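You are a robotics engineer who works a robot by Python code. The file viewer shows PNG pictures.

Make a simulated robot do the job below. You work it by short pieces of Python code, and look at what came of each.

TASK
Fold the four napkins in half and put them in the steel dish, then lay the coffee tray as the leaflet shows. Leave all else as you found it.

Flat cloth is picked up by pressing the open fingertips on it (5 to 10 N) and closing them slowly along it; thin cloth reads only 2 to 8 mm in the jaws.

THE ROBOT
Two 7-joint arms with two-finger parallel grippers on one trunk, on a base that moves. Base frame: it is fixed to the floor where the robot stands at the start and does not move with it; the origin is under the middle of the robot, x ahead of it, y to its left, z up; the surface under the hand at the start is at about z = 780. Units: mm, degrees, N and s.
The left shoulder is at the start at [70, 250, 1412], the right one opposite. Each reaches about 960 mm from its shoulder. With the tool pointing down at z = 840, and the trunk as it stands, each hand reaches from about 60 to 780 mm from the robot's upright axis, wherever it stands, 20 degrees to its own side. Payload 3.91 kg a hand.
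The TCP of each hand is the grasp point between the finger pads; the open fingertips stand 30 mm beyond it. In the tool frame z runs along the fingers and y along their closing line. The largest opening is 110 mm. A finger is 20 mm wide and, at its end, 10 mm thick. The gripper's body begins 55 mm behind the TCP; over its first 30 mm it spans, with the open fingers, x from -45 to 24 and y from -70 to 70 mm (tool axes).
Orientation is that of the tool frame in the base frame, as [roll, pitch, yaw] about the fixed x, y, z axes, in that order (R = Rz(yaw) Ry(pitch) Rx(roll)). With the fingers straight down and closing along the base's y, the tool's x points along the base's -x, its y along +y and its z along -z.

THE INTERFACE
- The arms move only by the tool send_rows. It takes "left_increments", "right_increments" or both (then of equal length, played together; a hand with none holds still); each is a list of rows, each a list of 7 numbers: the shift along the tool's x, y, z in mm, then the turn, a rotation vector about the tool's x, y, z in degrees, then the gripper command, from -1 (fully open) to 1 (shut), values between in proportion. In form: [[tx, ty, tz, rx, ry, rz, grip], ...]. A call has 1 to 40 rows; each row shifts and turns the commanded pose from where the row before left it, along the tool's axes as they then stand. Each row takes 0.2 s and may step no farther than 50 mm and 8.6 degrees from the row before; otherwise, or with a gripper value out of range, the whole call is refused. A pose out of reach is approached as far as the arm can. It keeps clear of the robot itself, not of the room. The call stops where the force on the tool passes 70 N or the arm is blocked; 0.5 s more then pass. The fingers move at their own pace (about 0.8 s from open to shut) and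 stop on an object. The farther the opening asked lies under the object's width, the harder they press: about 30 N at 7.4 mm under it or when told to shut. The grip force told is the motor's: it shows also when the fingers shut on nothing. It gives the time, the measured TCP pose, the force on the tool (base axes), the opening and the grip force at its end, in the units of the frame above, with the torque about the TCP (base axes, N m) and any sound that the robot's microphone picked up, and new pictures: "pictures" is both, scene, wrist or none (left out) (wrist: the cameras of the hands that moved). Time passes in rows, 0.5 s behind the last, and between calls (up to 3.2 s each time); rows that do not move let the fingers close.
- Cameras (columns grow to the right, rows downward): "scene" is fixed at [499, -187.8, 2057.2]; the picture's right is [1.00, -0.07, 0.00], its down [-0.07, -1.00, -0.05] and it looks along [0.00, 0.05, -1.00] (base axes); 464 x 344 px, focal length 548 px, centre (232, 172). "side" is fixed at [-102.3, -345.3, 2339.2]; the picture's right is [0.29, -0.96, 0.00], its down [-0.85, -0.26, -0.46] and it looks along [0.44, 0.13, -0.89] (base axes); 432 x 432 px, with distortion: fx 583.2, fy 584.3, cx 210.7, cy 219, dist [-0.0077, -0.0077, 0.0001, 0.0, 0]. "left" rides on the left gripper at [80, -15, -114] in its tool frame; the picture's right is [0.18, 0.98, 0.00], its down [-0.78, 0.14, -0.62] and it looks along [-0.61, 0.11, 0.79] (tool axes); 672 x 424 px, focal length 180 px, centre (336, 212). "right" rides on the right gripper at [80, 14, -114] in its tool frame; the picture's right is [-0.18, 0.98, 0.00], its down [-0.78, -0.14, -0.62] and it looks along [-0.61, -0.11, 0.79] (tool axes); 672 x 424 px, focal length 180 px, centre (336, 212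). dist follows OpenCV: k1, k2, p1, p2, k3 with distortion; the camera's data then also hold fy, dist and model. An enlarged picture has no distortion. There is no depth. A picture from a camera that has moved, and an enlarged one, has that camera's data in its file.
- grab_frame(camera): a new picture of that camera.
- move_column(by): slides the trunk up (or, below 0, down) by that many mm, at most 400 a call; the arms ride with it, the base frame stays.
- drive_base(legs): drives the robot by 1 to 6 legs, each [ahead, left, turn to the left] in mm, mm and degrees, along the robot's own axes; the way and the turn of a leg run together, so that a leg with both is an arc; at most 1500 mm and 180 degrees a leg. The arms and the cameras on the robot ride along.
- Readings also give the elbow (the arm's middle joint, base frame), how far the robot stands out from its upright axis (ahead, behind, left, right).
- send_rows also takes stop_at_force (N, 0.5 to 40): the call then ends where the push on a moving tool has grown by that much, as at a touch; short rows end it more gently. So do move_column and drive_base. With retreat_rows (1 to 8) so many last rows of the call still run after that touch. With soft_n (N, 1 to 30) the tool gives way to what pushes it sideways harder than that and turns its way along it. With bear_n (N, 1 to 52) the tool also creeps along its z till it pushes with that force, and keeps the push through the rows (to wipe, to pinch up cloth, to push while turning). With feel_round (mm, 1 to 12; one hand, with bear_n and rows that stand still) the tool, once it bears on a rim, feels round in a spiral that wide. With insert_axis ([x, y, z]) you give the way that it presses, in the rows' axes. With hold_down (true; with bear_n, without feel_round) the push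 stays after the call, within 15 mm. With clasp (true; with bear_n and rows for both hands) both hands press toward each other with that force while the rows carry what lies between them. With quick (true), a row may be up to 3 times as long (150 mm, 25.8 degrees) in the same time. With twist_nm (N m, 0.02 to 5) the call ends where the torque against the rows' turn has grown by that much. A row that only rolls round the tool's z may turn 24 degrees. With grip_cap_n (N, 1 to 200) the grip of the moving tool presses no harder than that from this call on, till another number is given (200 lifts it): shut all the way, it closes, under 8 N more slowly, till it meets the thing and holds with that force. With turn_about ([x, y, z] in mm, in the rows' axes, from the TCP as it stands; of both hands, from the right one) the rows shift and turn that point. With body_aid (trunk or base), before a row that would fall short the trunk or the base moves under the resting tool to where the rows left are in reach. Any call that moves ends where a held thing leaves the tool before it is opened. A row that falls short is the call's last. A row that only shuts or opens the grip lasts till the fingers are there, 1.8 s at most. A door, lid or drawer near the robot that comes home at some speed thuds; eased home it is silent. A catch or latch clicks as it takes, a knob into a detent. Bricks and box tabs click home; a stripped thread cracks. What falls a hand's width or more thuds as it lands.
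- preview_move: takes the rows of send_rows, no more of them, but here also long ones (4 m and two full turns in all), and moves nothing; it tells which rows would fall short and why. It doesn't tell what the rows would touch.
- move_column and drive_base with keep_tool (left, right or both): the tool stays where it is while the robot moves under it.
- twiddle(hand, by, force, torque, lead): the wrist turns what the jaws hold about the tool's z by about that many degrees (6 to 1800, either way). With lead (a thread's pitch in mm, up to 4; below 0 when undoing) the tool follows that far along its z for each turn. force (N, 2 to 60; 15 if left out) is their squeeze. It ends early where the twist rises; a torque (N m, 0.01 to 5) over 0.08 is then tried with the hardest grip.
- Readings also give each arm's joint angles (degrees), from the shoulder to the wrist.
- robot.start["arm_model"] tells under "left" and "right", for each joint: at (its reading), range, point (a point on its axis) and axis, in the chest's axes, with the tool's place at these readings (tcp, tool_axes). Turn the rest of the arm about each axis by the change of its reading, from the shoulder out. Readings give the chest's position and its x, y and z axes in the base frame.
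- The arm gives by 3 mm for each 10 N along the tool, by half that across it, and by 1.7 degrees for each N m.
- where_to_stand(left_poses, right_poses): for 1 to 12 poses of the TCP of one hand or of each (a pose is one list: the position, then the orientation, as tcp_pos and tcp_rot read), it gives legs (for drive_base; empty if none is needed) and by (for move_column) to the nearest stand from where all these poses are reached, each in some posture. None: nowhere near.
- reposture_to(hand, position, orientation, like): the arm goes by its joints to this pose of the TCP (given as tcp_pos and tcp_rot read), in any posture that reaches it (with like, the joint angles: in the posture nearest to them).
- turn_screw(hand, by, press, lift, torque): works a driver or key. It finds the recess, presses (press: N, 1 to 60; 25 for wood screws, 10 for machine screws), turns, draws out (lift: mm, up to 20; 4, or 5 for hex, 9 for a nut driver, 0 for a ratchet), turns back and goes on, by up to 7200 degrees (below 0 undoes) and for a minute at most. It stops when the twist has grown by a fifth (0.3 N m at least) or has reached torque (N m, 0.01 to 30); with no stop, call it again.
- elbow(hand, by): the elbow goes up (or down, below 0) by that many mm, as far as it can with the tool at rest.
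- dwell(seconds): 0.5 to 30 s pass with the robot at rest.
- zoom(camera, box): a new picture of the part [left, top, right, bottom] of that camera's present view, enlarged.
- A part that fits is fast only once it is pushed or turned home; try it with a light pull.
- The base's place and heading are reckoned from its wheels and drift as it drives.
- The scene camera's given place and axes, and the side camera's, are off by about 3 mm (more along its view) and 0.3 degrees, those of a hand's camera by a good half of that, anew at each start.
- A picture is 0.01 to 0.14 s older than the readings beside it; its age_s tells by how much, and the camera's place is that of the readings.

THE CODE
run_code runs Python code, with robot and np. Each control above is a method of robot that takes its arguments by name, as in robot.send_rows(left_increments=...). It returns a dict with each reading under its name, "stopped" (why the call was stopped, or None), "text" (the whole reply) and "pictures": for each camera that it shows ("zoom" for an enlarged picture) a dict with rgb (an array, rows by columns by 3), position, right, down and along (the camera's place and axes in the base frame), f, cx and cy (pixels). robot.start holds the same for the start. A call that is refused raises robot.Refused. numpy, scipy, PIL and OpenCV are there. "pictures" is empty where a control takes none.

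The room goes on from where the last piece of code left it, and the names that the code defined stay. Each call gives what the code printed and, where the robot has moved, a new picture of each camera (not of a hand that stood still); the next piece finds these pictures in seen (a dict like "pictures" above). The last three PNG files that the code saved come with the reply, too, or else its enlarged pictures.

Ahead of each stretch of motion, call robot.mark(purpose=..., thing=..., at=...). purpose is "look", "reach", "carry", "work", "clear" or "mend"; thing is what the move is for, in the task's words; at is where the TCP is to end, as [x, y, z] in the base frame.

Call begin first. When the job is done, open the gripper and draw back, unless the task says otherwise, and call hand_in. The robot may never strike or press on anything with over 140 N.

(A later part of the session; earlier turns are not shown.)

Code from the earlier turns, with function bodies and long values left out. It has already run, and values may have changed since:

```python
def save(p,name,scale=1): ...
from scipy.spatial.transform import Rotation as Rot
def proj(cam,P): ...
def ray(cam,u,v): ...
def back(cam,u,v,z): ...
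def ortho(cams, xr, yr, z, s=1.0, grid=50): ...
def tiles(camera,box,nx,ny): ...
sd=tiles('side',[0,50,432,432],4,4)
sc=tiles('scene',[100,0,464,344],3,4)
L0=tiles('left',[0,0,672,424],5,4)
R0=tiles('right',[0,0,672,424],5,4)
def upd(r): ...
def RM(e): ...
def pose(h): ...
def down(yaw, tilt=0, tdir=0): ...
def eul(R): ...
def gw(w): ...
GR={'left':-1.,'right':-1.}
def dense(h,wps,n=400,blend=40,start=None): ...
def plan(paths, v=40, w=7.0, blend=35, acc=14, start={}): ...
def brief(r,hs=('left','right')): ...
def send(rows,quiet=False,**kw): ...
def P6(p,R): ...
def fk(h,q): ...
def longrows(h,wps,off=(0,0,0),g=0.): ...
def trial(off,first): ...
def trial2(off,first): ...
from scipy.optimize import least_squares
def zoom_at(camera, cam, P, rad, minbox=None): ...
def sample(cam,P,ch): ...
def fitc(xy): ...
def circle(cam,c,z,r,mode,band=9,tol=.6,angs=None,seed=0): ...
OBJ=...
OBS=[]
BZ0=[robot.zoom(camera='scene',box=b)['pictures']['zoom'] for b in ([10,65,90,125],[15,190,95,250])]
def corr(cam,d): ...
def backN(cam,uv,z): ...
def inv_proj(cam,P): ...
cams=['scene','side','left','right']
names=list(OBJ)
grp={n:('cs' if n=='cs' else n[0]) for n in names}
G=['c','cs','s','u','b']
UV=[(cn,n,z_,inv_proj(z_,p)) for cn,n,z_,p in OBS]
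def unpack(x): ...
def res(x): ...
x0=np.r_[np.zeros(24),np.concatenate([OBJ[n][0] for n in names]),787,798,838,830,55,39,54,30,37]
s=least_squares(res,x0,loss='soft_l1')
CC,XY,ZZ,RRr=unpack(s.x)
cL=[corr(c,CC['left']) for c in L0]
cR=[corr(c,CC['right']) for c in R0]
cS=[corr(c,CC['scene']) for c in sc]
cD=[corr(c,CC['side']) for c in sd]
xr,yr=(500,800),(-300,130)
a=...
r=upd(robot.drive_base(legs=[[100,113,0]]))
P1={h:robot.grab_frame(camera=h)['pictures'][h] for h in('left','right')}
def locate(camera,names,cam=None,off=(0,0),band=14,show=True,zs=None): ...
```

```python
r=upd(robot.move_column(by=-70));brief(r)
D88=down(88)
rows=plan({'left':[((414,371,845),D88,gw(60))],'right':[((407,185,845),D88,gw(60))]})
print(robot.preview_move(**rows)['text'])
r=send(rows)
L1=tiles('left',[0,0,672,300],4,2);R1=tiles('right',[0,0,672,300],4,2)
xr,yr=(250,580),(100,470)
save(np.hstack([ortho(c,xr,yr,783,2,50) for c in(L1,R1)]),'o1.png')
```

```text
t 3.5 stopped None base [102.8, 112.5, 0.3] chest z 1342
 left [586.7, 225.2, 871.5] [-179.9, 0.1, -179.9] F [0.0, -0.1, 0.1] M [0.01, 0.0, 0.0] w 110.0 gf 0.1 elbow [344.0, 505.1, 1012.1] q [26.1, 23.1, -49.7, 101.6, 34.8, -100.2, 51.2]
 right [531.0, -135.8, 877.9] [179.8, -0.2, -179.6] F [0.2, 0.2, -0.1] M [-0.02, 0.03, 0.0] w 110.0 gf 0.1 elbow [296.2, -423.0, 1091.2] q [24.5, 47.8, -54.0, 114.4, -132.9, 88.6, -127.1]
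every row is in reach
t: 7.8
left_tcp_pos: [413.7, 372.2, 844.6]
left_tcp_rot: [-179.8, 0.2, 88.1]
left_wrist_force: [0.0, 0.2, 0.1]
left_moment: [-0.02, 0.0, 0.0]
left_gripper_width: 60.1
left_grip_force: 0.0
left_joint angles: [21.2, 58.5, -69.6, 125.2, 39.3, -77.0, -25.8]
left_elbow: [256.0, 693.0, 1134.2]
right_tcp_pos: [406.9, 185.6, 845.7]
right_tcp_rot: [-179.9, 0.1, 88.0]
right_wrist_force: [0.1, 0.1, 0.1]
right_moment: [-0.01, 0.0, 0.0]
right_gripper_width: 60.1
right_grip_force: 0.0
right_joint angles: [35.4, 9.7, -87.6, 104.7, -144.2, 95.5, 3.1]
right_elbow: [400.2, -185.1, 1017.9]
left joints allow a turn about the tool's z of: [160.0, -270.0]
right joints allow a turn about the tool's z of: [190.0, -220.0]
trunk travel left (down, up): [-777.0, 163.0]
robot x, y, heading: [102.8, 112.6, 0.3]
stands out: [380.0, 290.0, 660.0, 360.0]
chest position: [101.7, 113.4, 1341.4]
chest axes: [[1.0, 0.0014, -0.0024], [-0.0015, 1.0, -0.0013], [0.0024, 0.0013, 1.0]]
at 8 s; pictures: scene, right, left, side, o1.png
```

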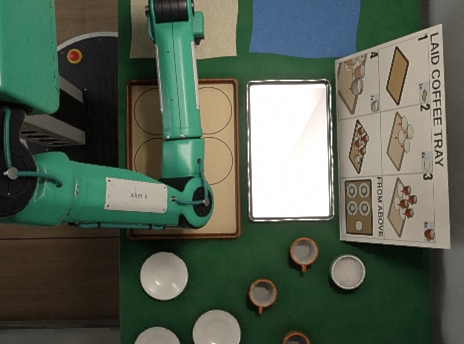

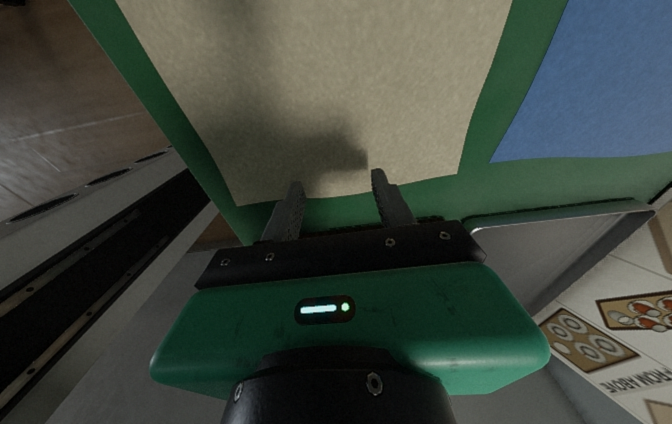

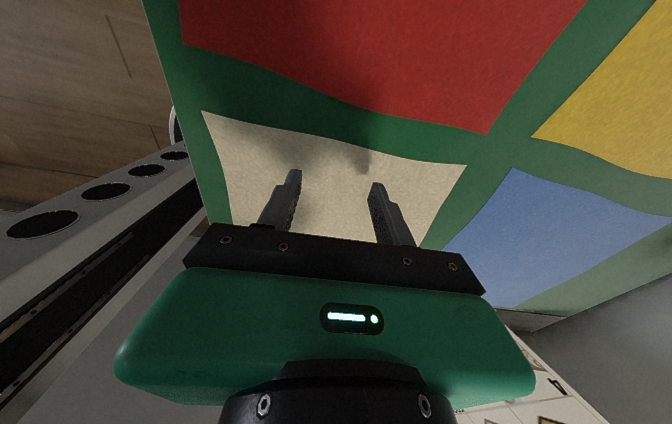

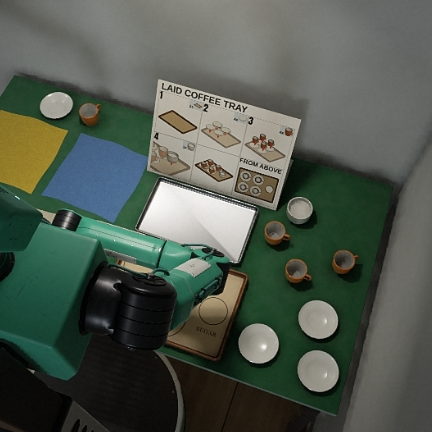

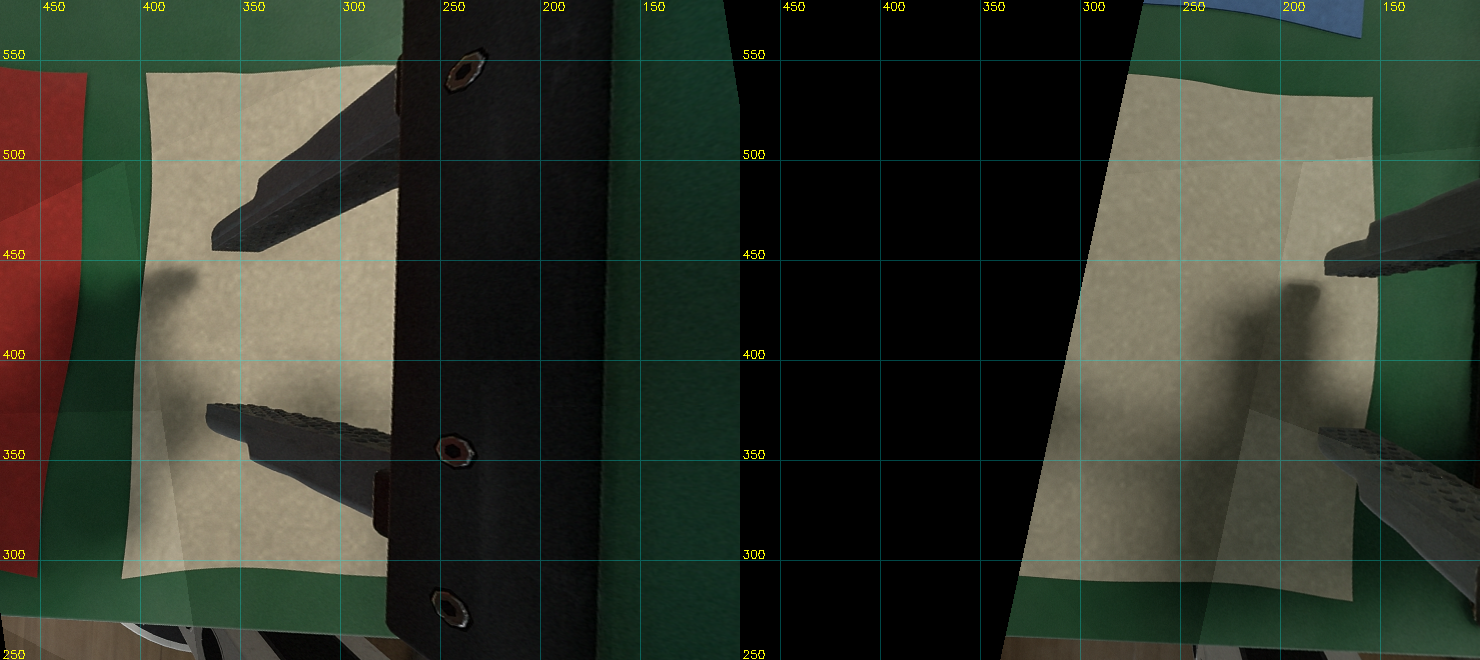

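```python
rows=plan({'left':[((419,368,817),D88)],'right':[((407.5,184,817),D88)]},v=20)
r=send(rows,quiet=True)
g=gw(60)
still=lambda n,g:[[0,0,0,0,0,0,g]]*n
r=send({'left_increments':still(4,g),'right_increments':still(4,g)},bear_n=7)
```

```text
t 8.8 stopped None base [102.8, 112.6, 0.3] chest z 1341
 left [418.4, 368.0, 817.0] [179.8, -0.3, 88.2] F [-0.1, 0.2, 0.3] M [-0.03, -0.02, 0.0] w 60.1 gf 0.0 elbow [258.2, 682.1, 1119.0] q [20.4, 55.8, -70.6, 121.0, 36.8, -75.3, -26.2]
 right [407.4, 184.5, 816.1] [-179.9, 0.1, 88.0] F [-0.2, 0.2, 0.0] M [-0.01, -0.03, -0.01] w 60.1 gf 0.1 elbow [393.0, -187.1, 1014.0] q [34.3, 9.9, -89.0, 101.1, -145.6, 91.6, 1.9]
t: 9.8
left_tcp_pos: [418.0, 367.2, 811.6]
left_tcp_rot: [179.7, -0.3, 88.1]
left_wrist_force: [-2.1, 2.5, 9.5]
left_mean force: [-0.27, 0.64, 2.07]
left_moment: [0.07, 0.07, -0.01]
left_gripper_width: 60.1
left_grip_force: 0.1
left_joint angles: [20.1, 55.4, -70.7, 120.1, 36.5, -74.8, -26.5]
left_elbow: [257.1, 680.0, 1115.9]
right_tcp_pos: [407.1, 184.4, 812.9]
right_tcp_rot: [180.0, 0.1, 88.1]
right_wrist_force: [-0.7, -1.1, 9.5]
right_mean force: [-0.54, -0.25, 3.77]
right_moment: [-0.07, 0.0, -0.02]
right_gripper_width: 60.1
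right_grip_force: 0.1
right_joint angles: [34.2, 9.9, -89.1, 100.5, -145.8, 91.0, 1.7]
right_elbow: [393.0, -187.1, 1014.0]
left joints allow a turn about the tool's z of: [180.0, -270.0]
right joints allow a turn about the tool's z of: [190.0, -210.0]
trunk travel left (down, up): [-777.0, 163.0]
robot x, y, heading: [102.8, 112.6, 0.3]
stands out: [380.0, 290.0, 650.0, 350.0]
chest position: [100.3, 113.2, 1341.8]
chest axes: [[1.0, 0.0015, -0.0013], [-0.0015, 1.0, -0.001], [0.0013, 0.001, 1.0]]
at 10 s; pictures: scene, right, left, side
```

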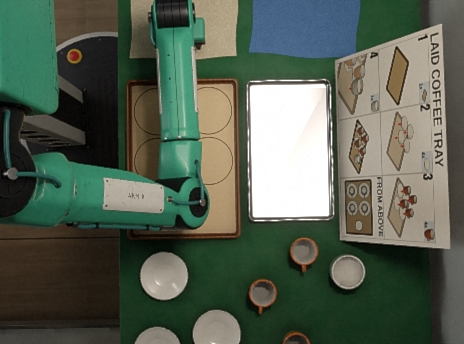

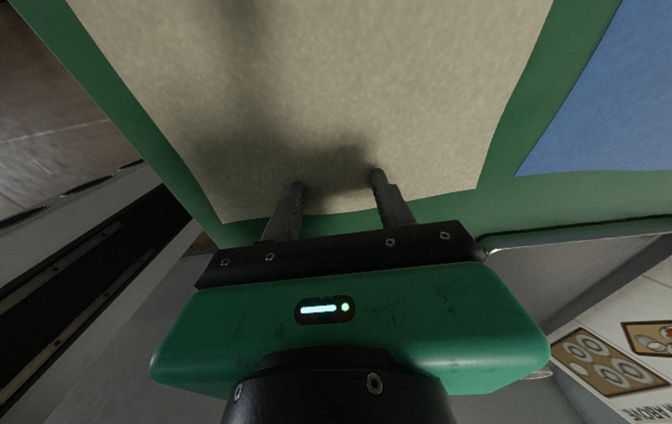

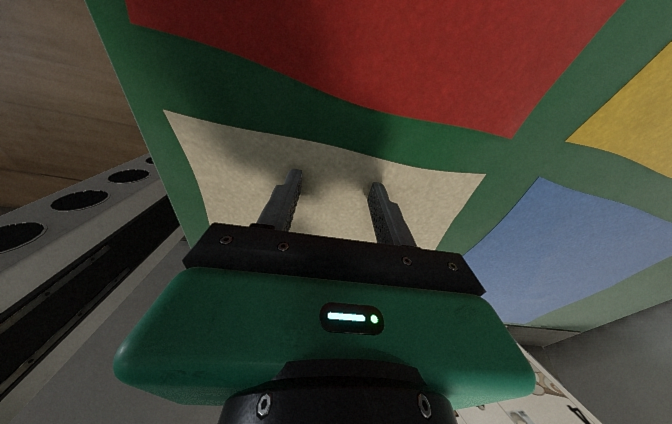

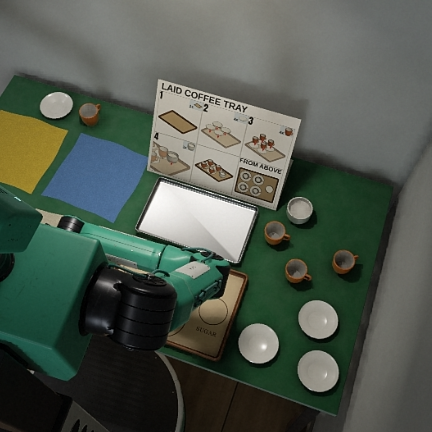

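```python
robot.mark(purpose='work',thing='beige napkin',at=[418,367,812])
cl_rows=[[0,0,0,0,0,0,gw(w)] for w in (54,48,42,36,30,24,18,12,0)]+still(1,1.)
r=send({'left_increments':cl_rows,'right_increments':cl_rows},bear_n=7,quiet=True)
for h,n in(('left','z1.png'),('right','z2.png')):
    save(robot.zoom(camera=h,box=[170,80,510,260])['pictures']['zoom'],n,1.5)
```

```text
t 18.4 stopped None base [102.8, 112.6, 0.3] chest z 1341
 left [418.4, 367.1, 811.6] [179.6, -0.1, 87.8] F [-0.6, -0.3, 8.2] M [-0.06, -0.03, 0.0] w 2.7 gf 5.2 elbow [257.0, 681.1, 1117.0] q [20.0, 55.6, -70.6, 120.2, 36.5, -74.4, -26.8]
 right [407.2, 185.0, 812.9] [-179.9, 0.2, 87.9] F [-1.2, -0.4, 6.0] M [-0.07, 0.03, 0.02] w 2.7 gf 7.0 elbow [393.0, -185.0, 1013.0] q [34.2, 9.7, -89.1, 100.4, -145.6, 91.2, 1.9]
at 18 s; pictures: scene, right, left, side, z1.png, z2.png
```

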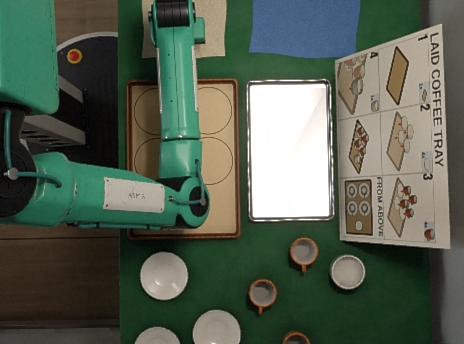

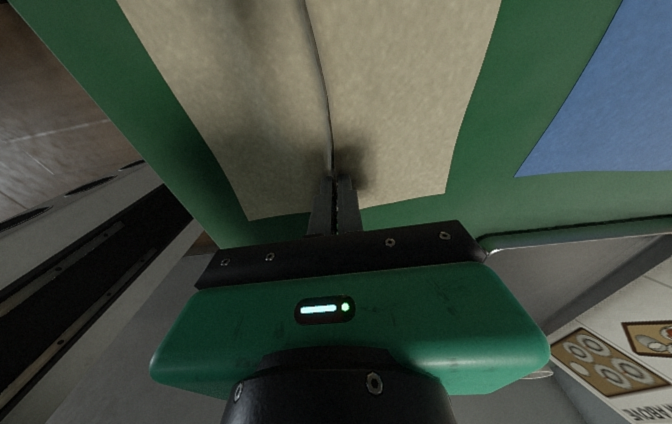

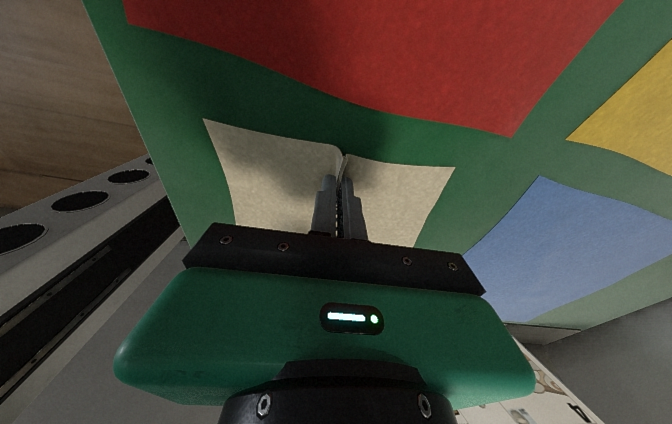

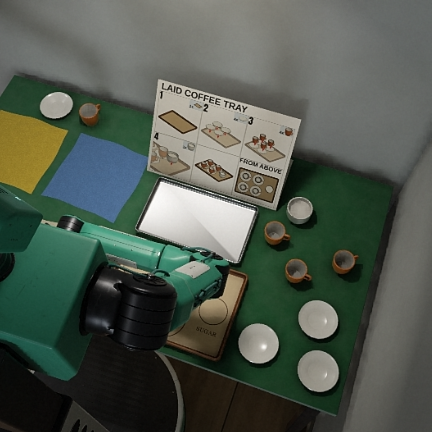

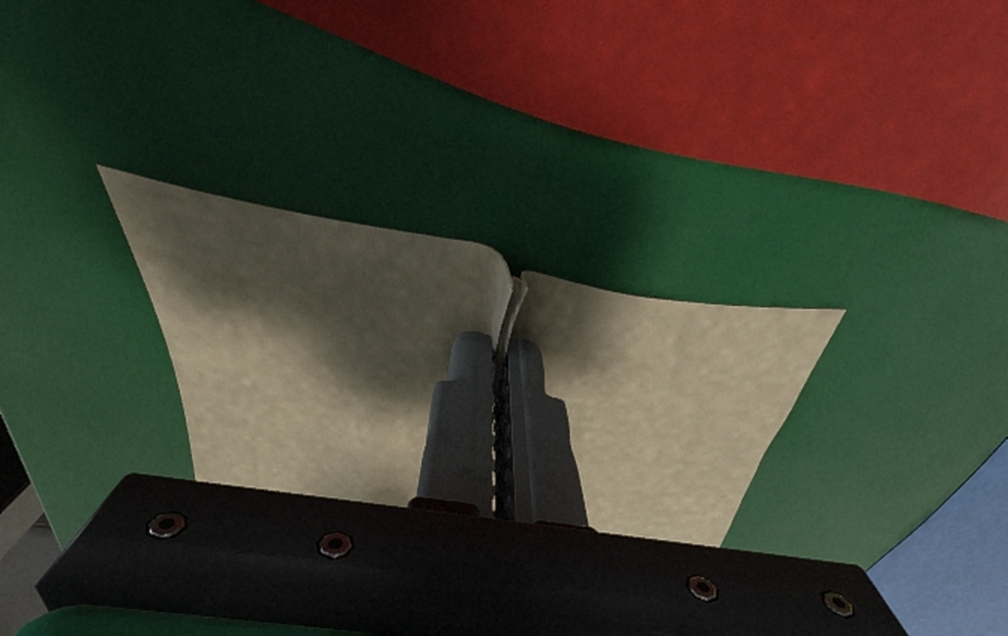

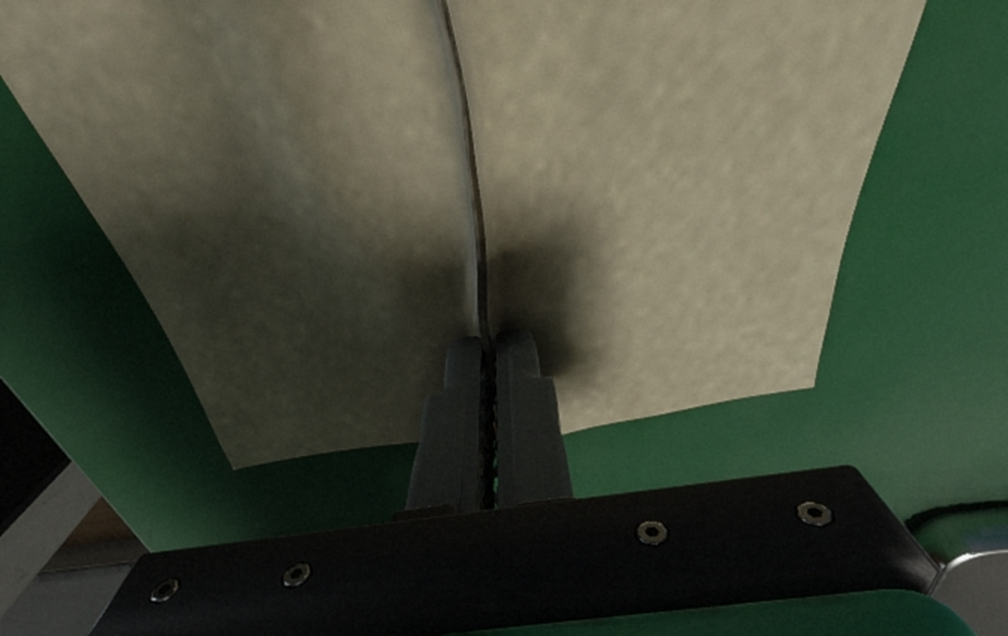

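```python
pl,_=pose('left');pr,_=pose('right')
robot.mark(purpose='work',thing='beige napkin',at=[418,367,965])
rows=plan({'left':[((pl[0],pl[1],965),D88,1)],'right':[((pr[0],pr[1],965),D88,1)]},v=25,acc=8)
print(robot.preview_move(**rows)['text'])
r=send(rows,quiet=True)
for h,n in(('left','z1.png'),('right','z2.png')):
    save(robot.zoom(camera=h,box=[170,20,510,260])['pictures']['zoom'],n,1.5)
```

```text
every row is in reach
t 20.6 stopped None base [102.8, 112.6, 0.3] chest z 1341
 left [418.9, 367.6, 962.8] [-179.9, 0.0, 88.3] F [0.2, -0.1, 0.2] M [0.0, 0.03, -0.01] w 2.7 gf 5.5 elbow [272.9, 707.2, 1169.1] q [28.9, 62.2, -63.1, 138.6, 51.3, -89.8, -22.0]
 right [406.4, 184.3, 961.9] [179.9, -0.3, 87.9] F [0.0, 0.2, -0.2] M [-0.02, -0.01, -0.01] w 2.7 gf 6.8 elbow [488.0, -175.2, 1102.9] q [53.3, 8.3, -91.7, 116.7, -126.2, 99.4, 18.0]
at 21 s; pictures: scene, right, left, side, z1.png, z2.png
```

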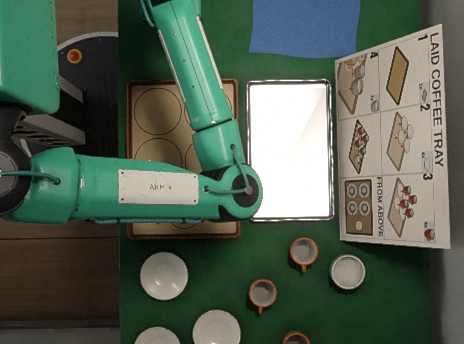

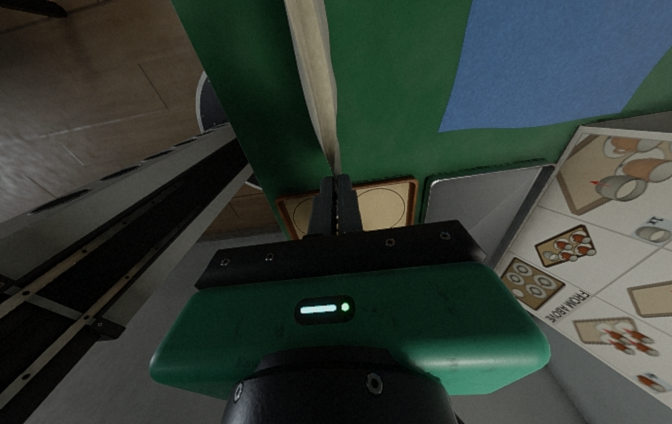

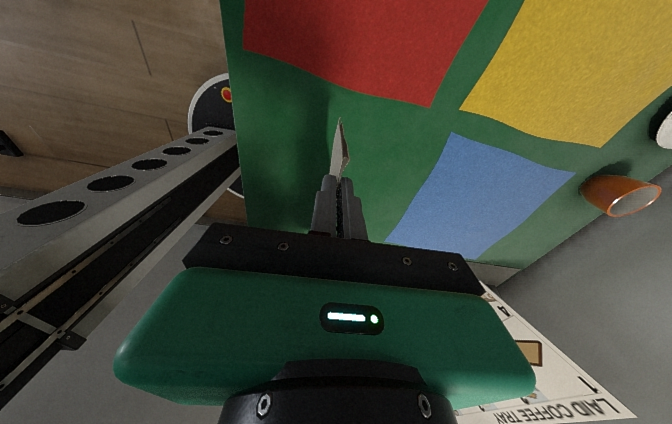

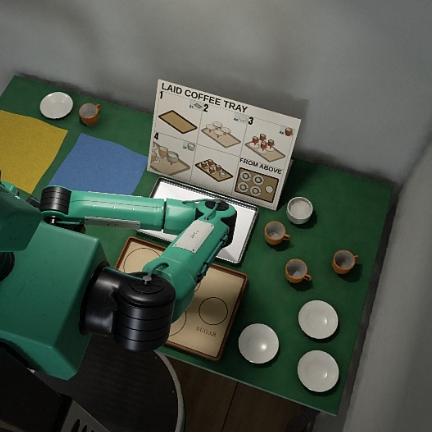

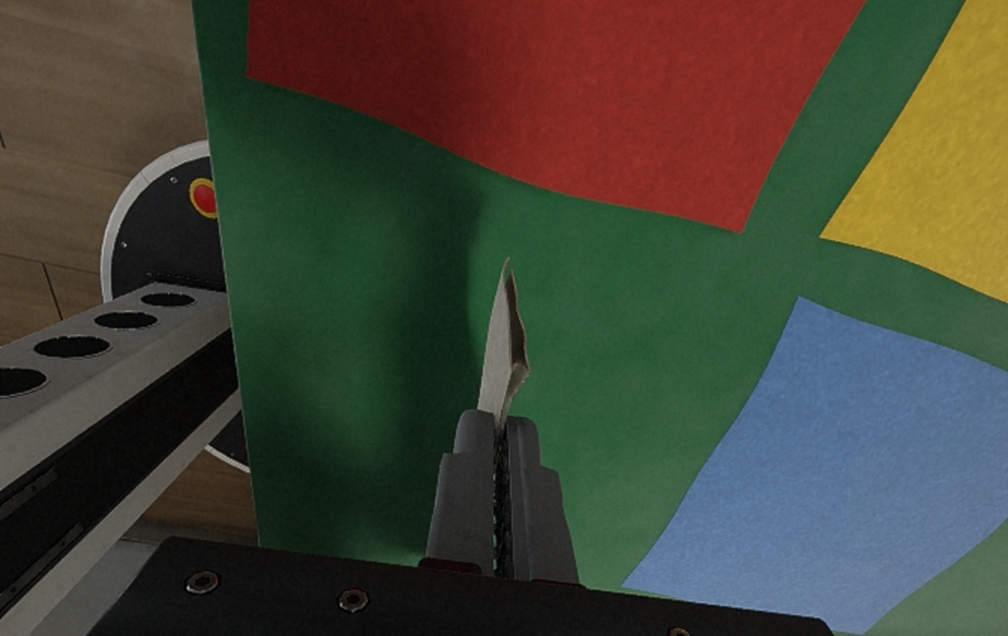

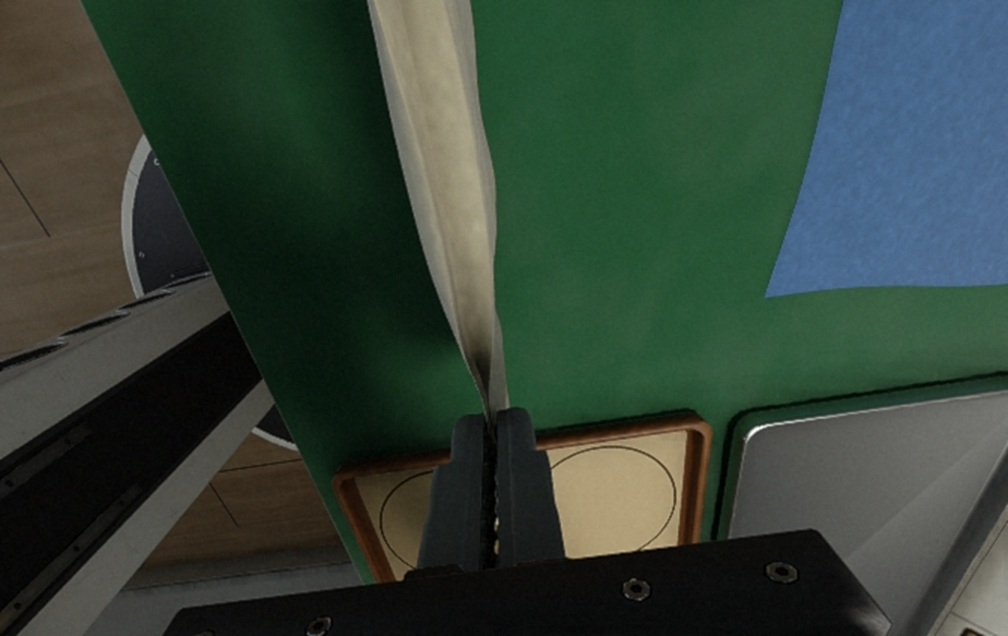

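```python
DC=np.array([637.5,-81,0]);EX=np.array([np.cos(np.radians(-3)),np.sin(np.radians(-3)),0]);EY=np.array([-EX[1],EX[0],0])
def tipw(u,v,z,tilt,g=None,off=(0,0,0)):
    R=down(87,tilt,-3);p=DC+u*EX+v*EY+[0,0,z]+np.array(off)
    return (p-30*R.apply([0,0,1]),R,g)
half=np.linalg.norm(pose('left')[0]-pose('right')[0])/2;print(half)
def both(seq,half,off=(0,0,0)): return {'left':[tipw(u,half,z,t,g,off) for u,z,t,g in seq],'right':[tipw(u,-half,z,t,g,off) for u,z,t,g in seq]}
for T in(30,35,40,45):
    B=both([(74,915,0,1),(64,880,8,1),(-26,799,T,1),(-55,815,T,1),(-70,900,T/2,1)],half)
    print(T,robot.preview_move(**{h+'_increments':longrows(h,[w[:2] for w in B[h]],g=1.) for h in B})['text'])
```

```text
91.86396192196372
30 right hand would fall short: row 4 (row 4: joint 5 at its end (1 is at the shoulder); short by 25.0 mm and 0.0 degrees; another posture of the arm reaches the last pose; with body_aid the robot looks for a place from which the rows are in reach)
35 right hand would fall short: row 3, 4 (row 3: joint 5 at its end (1 is at the shoulder); short by 19.0 mm and 4.0 degrees; another posture of the arm reaches the last pose; with body_aid the robot looks for a place from which the rows are in reach)
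40 right hand would fall short: row 3, 4, 5 (row 3: joint 5 at its end (1 is at the shoulder); short by 33.0 mm and 8.0 degrees; another posture of the arm reaches the last pose; with body_aid the robot looks for a place from which the rows are in reach)
45 right hand would fall short: row 3, 4, 5 (row 3: joint 5 at its end (1 is at the shoulder); short by 45.0 mm and 12.0 degrees; another posture of the arm reaches the last pose; with body_aid the robot looks for a place from which the rows are in reach)
at 21 s; pictures: scene, side
```

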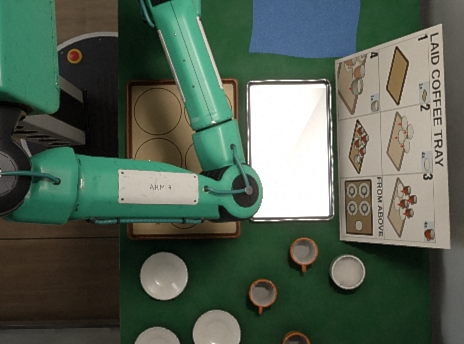

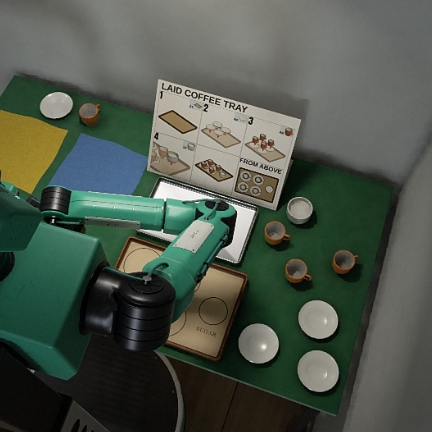

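```python
for T in(25,28):
    B=both([(74,915,0,1),(64,880,8,1),(-26,797,T,1),(-58,806,T-8,1),(-65,900,0,1)],half)
    print(T,robot.preview_move(**{h+'_increments':longrows(h,[w[:2] for w in B[h]],g=1.) for h in B})['text'])
robot.mark(purpose='carry',thing='beige napkin',at=tipw(-26,half,797,28)[0].tolist())
B=both([(20,935,0,1),(74,905,0,1)],half)
rows=plan(B,v=32,acc=7,blend=60)
print(robot.preview_move(**rows)['text'])
r=send(rows,quiet=True)
save(robot.zoom(camera='side',box=[120,130,290,280])['pictures']['zoom'],'z1.png',2)
save(robot.zoom(camera='left',box=[170,20,510,260])['pictures']['zoom'],'z2.png',1.5)
```

```text
25 every row is in reach
28 every row is in reach
every row is in reach
t 26.6 stopped None base [102.8, 112.6, 0.3] chest z 1341
 left [715.5, 6.5, 934.6] [179.9, -0.2, 86.8] F [-0.5, -0.1, 0.5] M [-0.02, -0.06, 0.0] w 2.7 gf 5.8 elbow [503.0, 314.1, 1127.0] q [56.2, -4.2, -68.4, 61.6, 48.9, -92.1, -35.0]
 right [708.4, -174.8, 936.2] [180.0, 0.0, 87.5] F [-0.1, 0.2, 0.0] M [0.01, 0.0, 0.0] w 2.7 gf 7.4 elbow [430.0, -411.0, 1208.0] q [62.3, 45.8, -81.0, 89.3, -109.4, 78.6, -43.5]
at 27 s; pictures: scene, right, left, side, z1.png, z2.png
```

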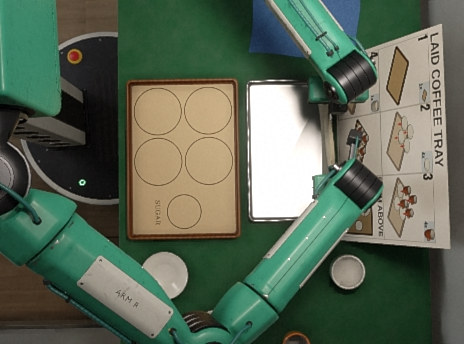

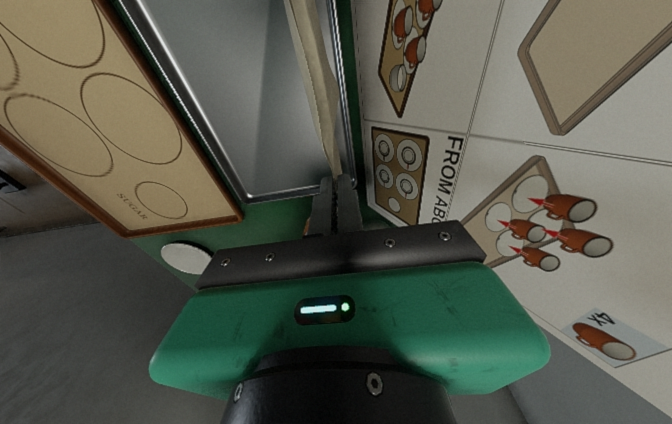

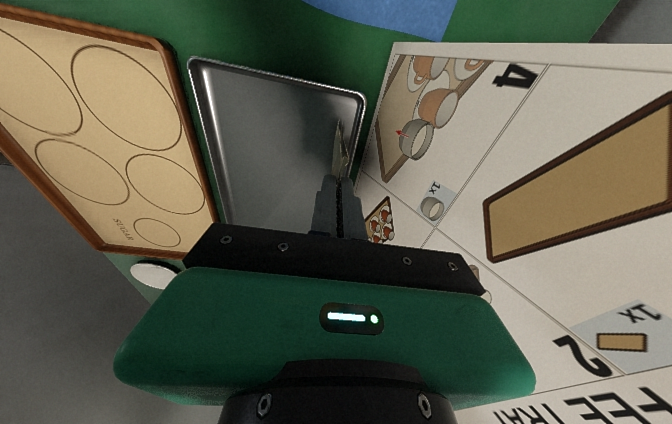

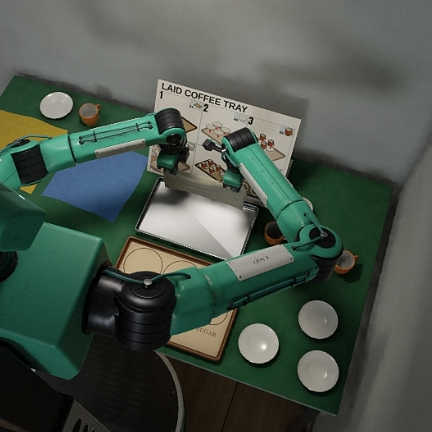

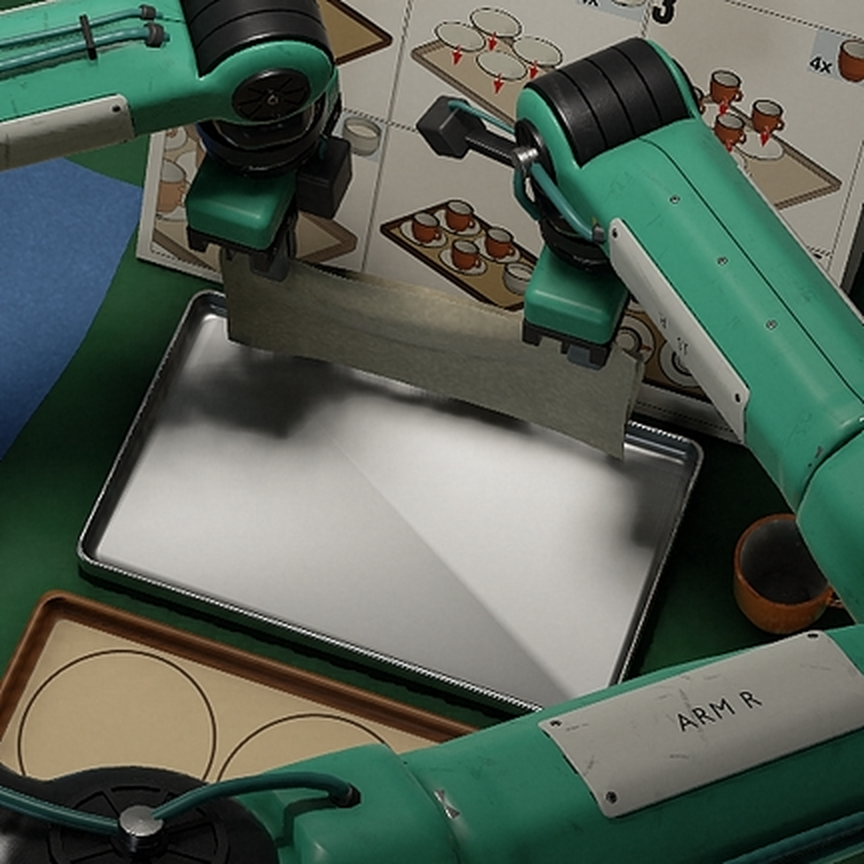

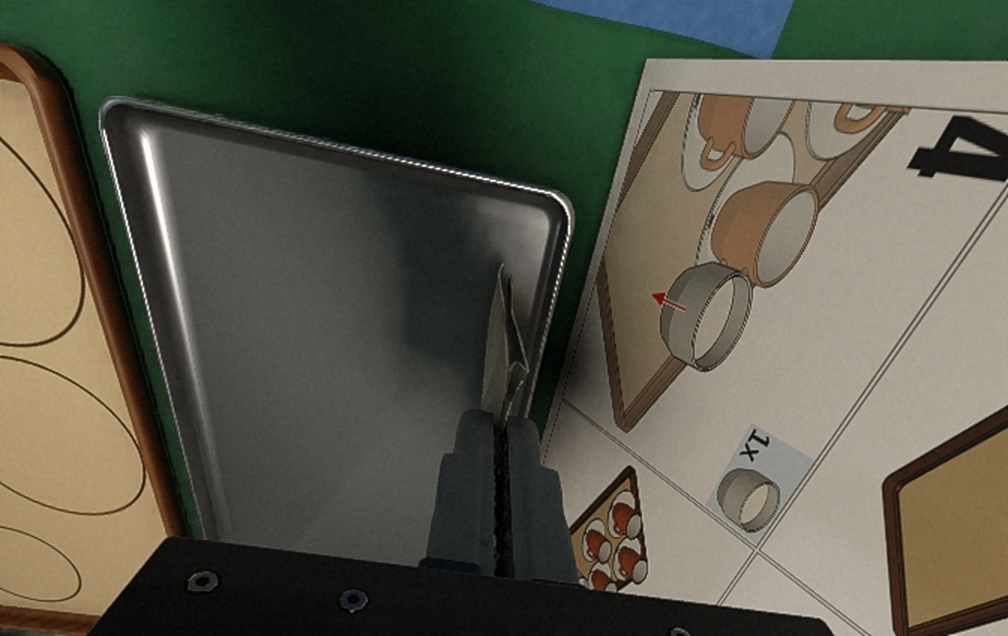

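```python
z_=corr(robot.zoom(camera='side',box=[120,130,290,280])['pictures']['zoom'],CC['side'])
for uv in [(229,338),(400,378),(622,460),(430,293)]:
    d=ray(z_,uv[0]/2,uv[1]/2);p=z_['position'];t=((DC+74*EX-p)@EX)/(d@EX);q=p+t*d;print(q.round(),((q-DC)@EY).round())
B=both([(64,882,4,1),(20,836,17,1),(-27,797,28,1)],half)
rows=plan(B,v=14,w=4,acc=4,blend=20)
print(len(rows['left_increments']),robot.preview_move(**rows)['text'])
r=send(rows,quiet=True)
save(robot.zoom(camera='side',box=[120,130,290,280])['pictures']['zoom'],'z1.png',2)
save(robot.zoom(camera='left',box=[200,20,560,260])['pictures']['zoom'],'z2.png',1.5)
save(ortho(corr(robot.zoom(camera='scene',box=[220,60,360,240])['pictures']['zoom'],CC['scene']),(500,780),(-290,130),787,2.5,50),'z3.png')
```

```text
[718.  46. 796.] 131.0
[713. -63. 813.] 22.0
[ 705. -202.  798.] -117.0
[711. -83. 921.] 2.0
15 every row is in reach
t 30.3 stopped None base [102.8, 112.6, 0.3] chest z 1342
 left [600.4, 12.0, 823.7] [152.2, -0.1, 87.1] F [1.5, -0.8, -0.2] M [-0.14, 0.18, -0.07] w 2.7 gf 5.5 elbow [432.1, 377.0, 1041.1] q [41.0, 5.0, -85.8, 84.7, 13.7, -79.6, -9.2]
 right [591.2, -170.7, 822.6] [151.9, -0.3, 86.9] F [0.1, 1.6, 0.1] M [0.03, 0.03, 0.02] w 2.7 gf 7.7 elbow [332.1, -452.9, 1156.0] q [40.9, 54.7, -86.8, 108.8, -161.9, 57.2, -9.5]
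at 30 s; pictures: scene, right, left, side, z1.png, z2.png, z3.png
```

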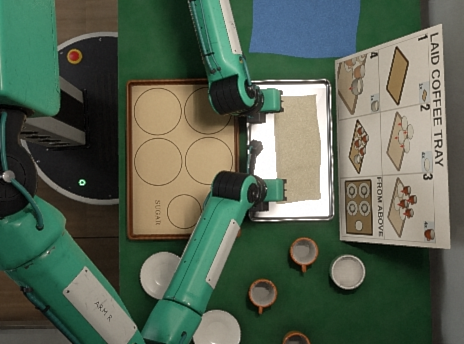

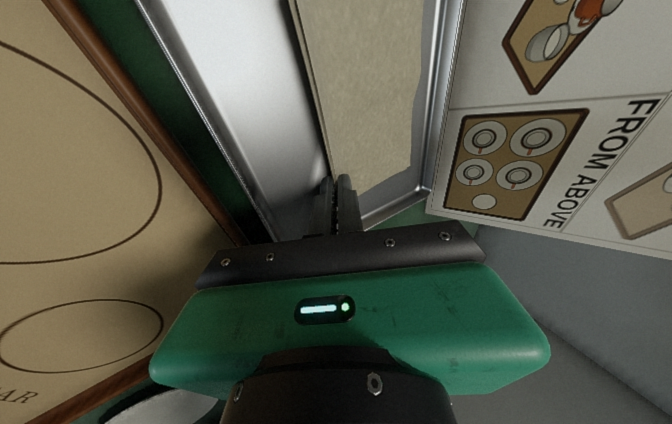

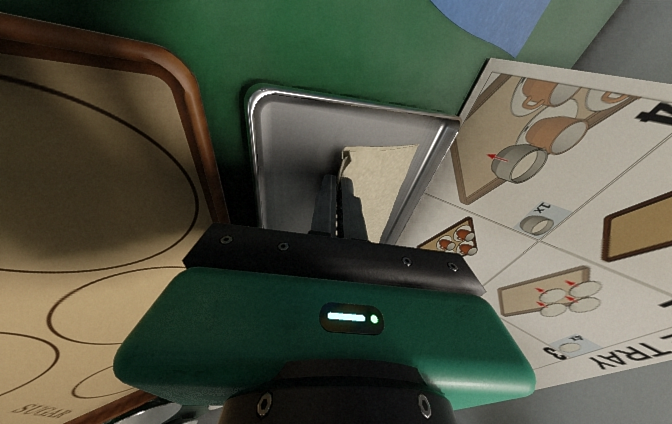

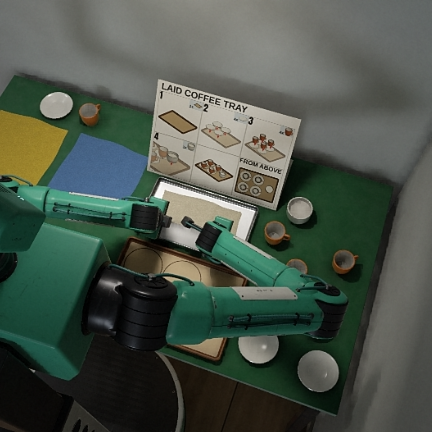

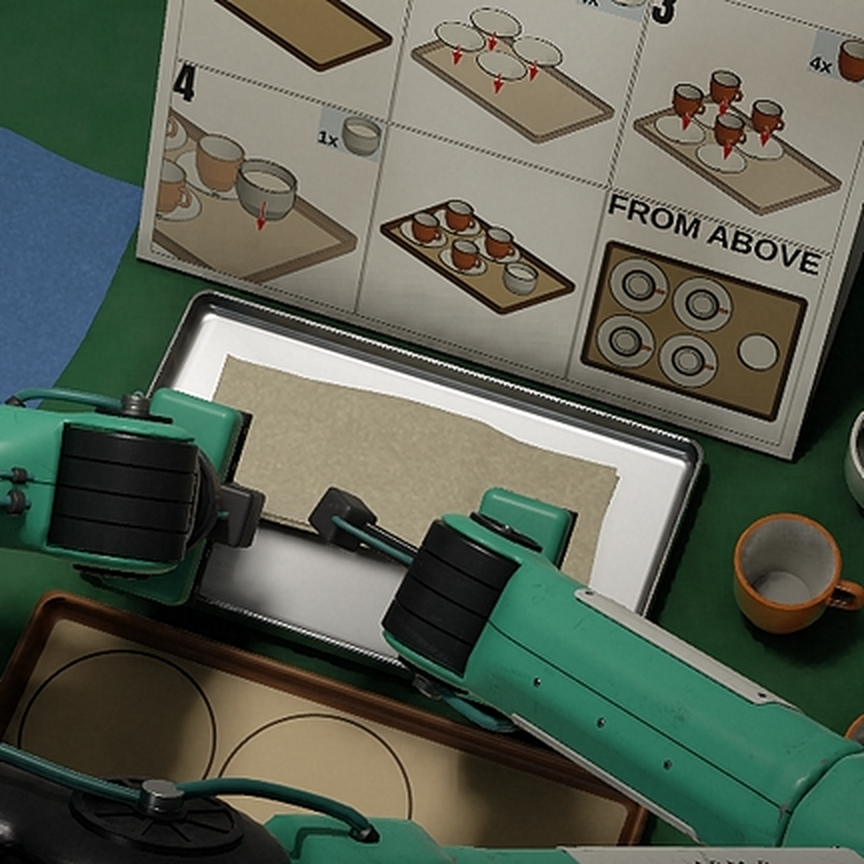

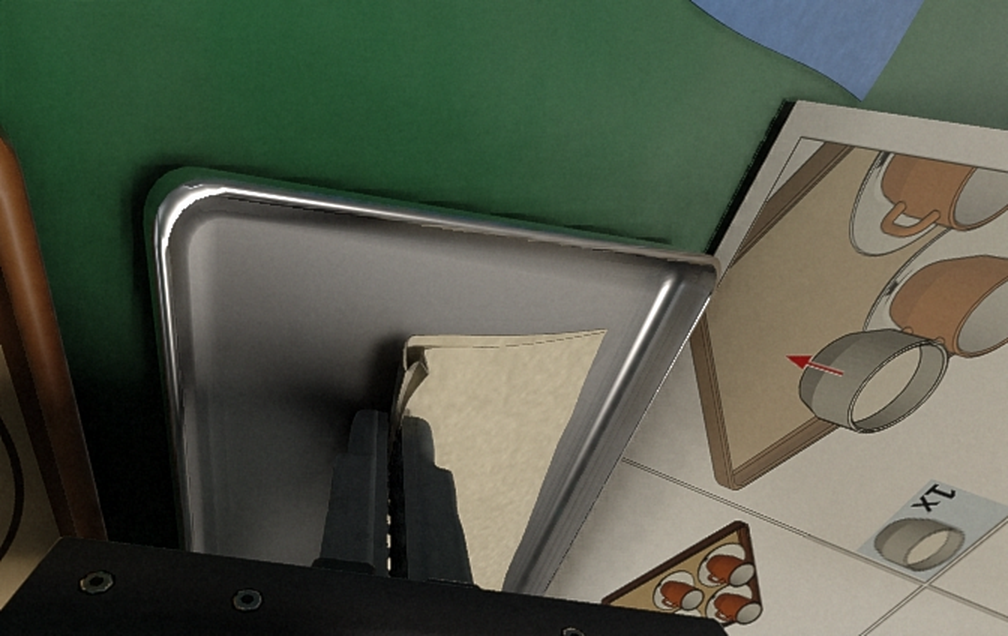

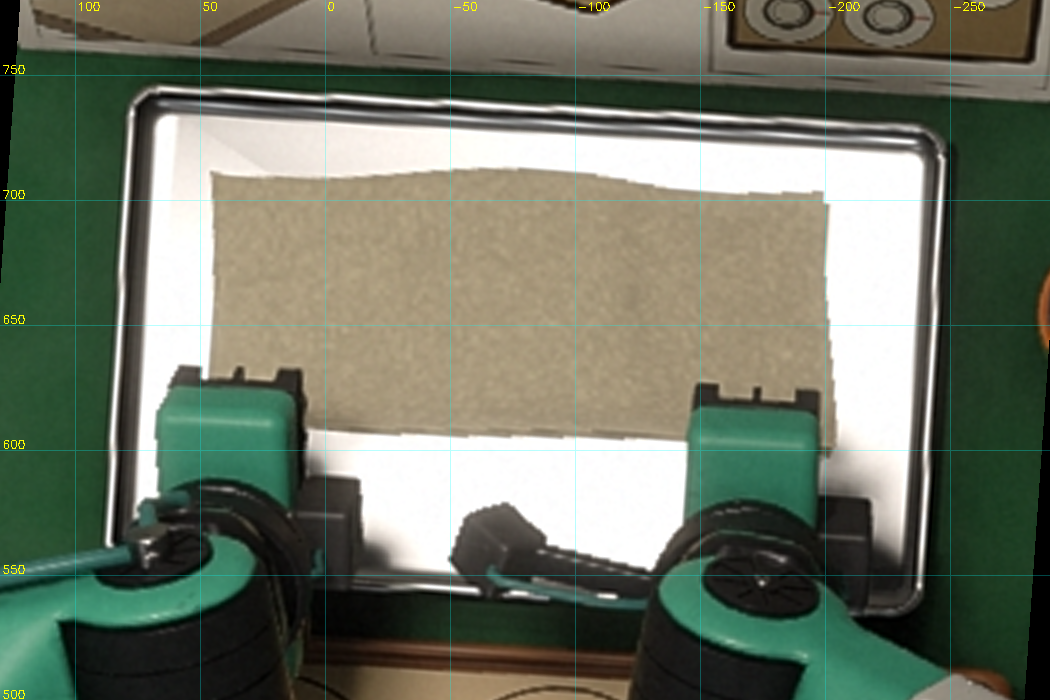

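```python
robot.mark(purpose='clear',thing='beige napkin',at=tipw(-62,half,850,8)[0].tolist())
g=gw(20)
B=both([(-54,803,21,g),(-62,850,8,g)],half)
GR['left']=GR['right']=g
rows=plan(B,v=[10,22],w=4,acc=6,blend=15)
rows={k:still(1,g)+v_ for k,v_ in rows.items()}
print(robot.preview_move(**rows)['text'])
r=send(rows,quiet=True)
def dishview(n='z3.png'): save(ortho(corr(robot.zoom(camera='scene',box=[220,60,360,240])['pictures']['zoom'],CC['scene']),(500,780),(-290,130),790,2.5,50),n)
save(robot.zoom(camera='left',box=[200,20,560,260])['pictures']['zoom'],'z2.png',1.5)
dishview()
```

```text
every row is in reach
t 32.9 stopped None base [102.8, 112.6, 0.3] chest z 1342
 left [576.2, 14.7, 880.4] [172.0, 0.3, 87.0] F [0.2, 0.1, 0.0] M [-0.01, 0.03, -0.01] w 19.5 gf 0.1 elbow [446.1, 375.0, 1054.2] q [43.3, 4.6, -76.9, 88.8, 35.4, -92.1, -17.0]
 right [567.4, -169.2, 880.2] [171.9, 0.2, 87.2] F [0.0, 0.1, -0.1] M [0.0, 0.0, -0.01] w 19.5 gf 0.0 elbow [350.8, -462.0, 1191.9] q [50.0, 56.8, -85.4, 113.1, -130.4, 69.3, -24.0]
at 33 s; pictures: scene, right, left, side, z2.png, z3.png
```

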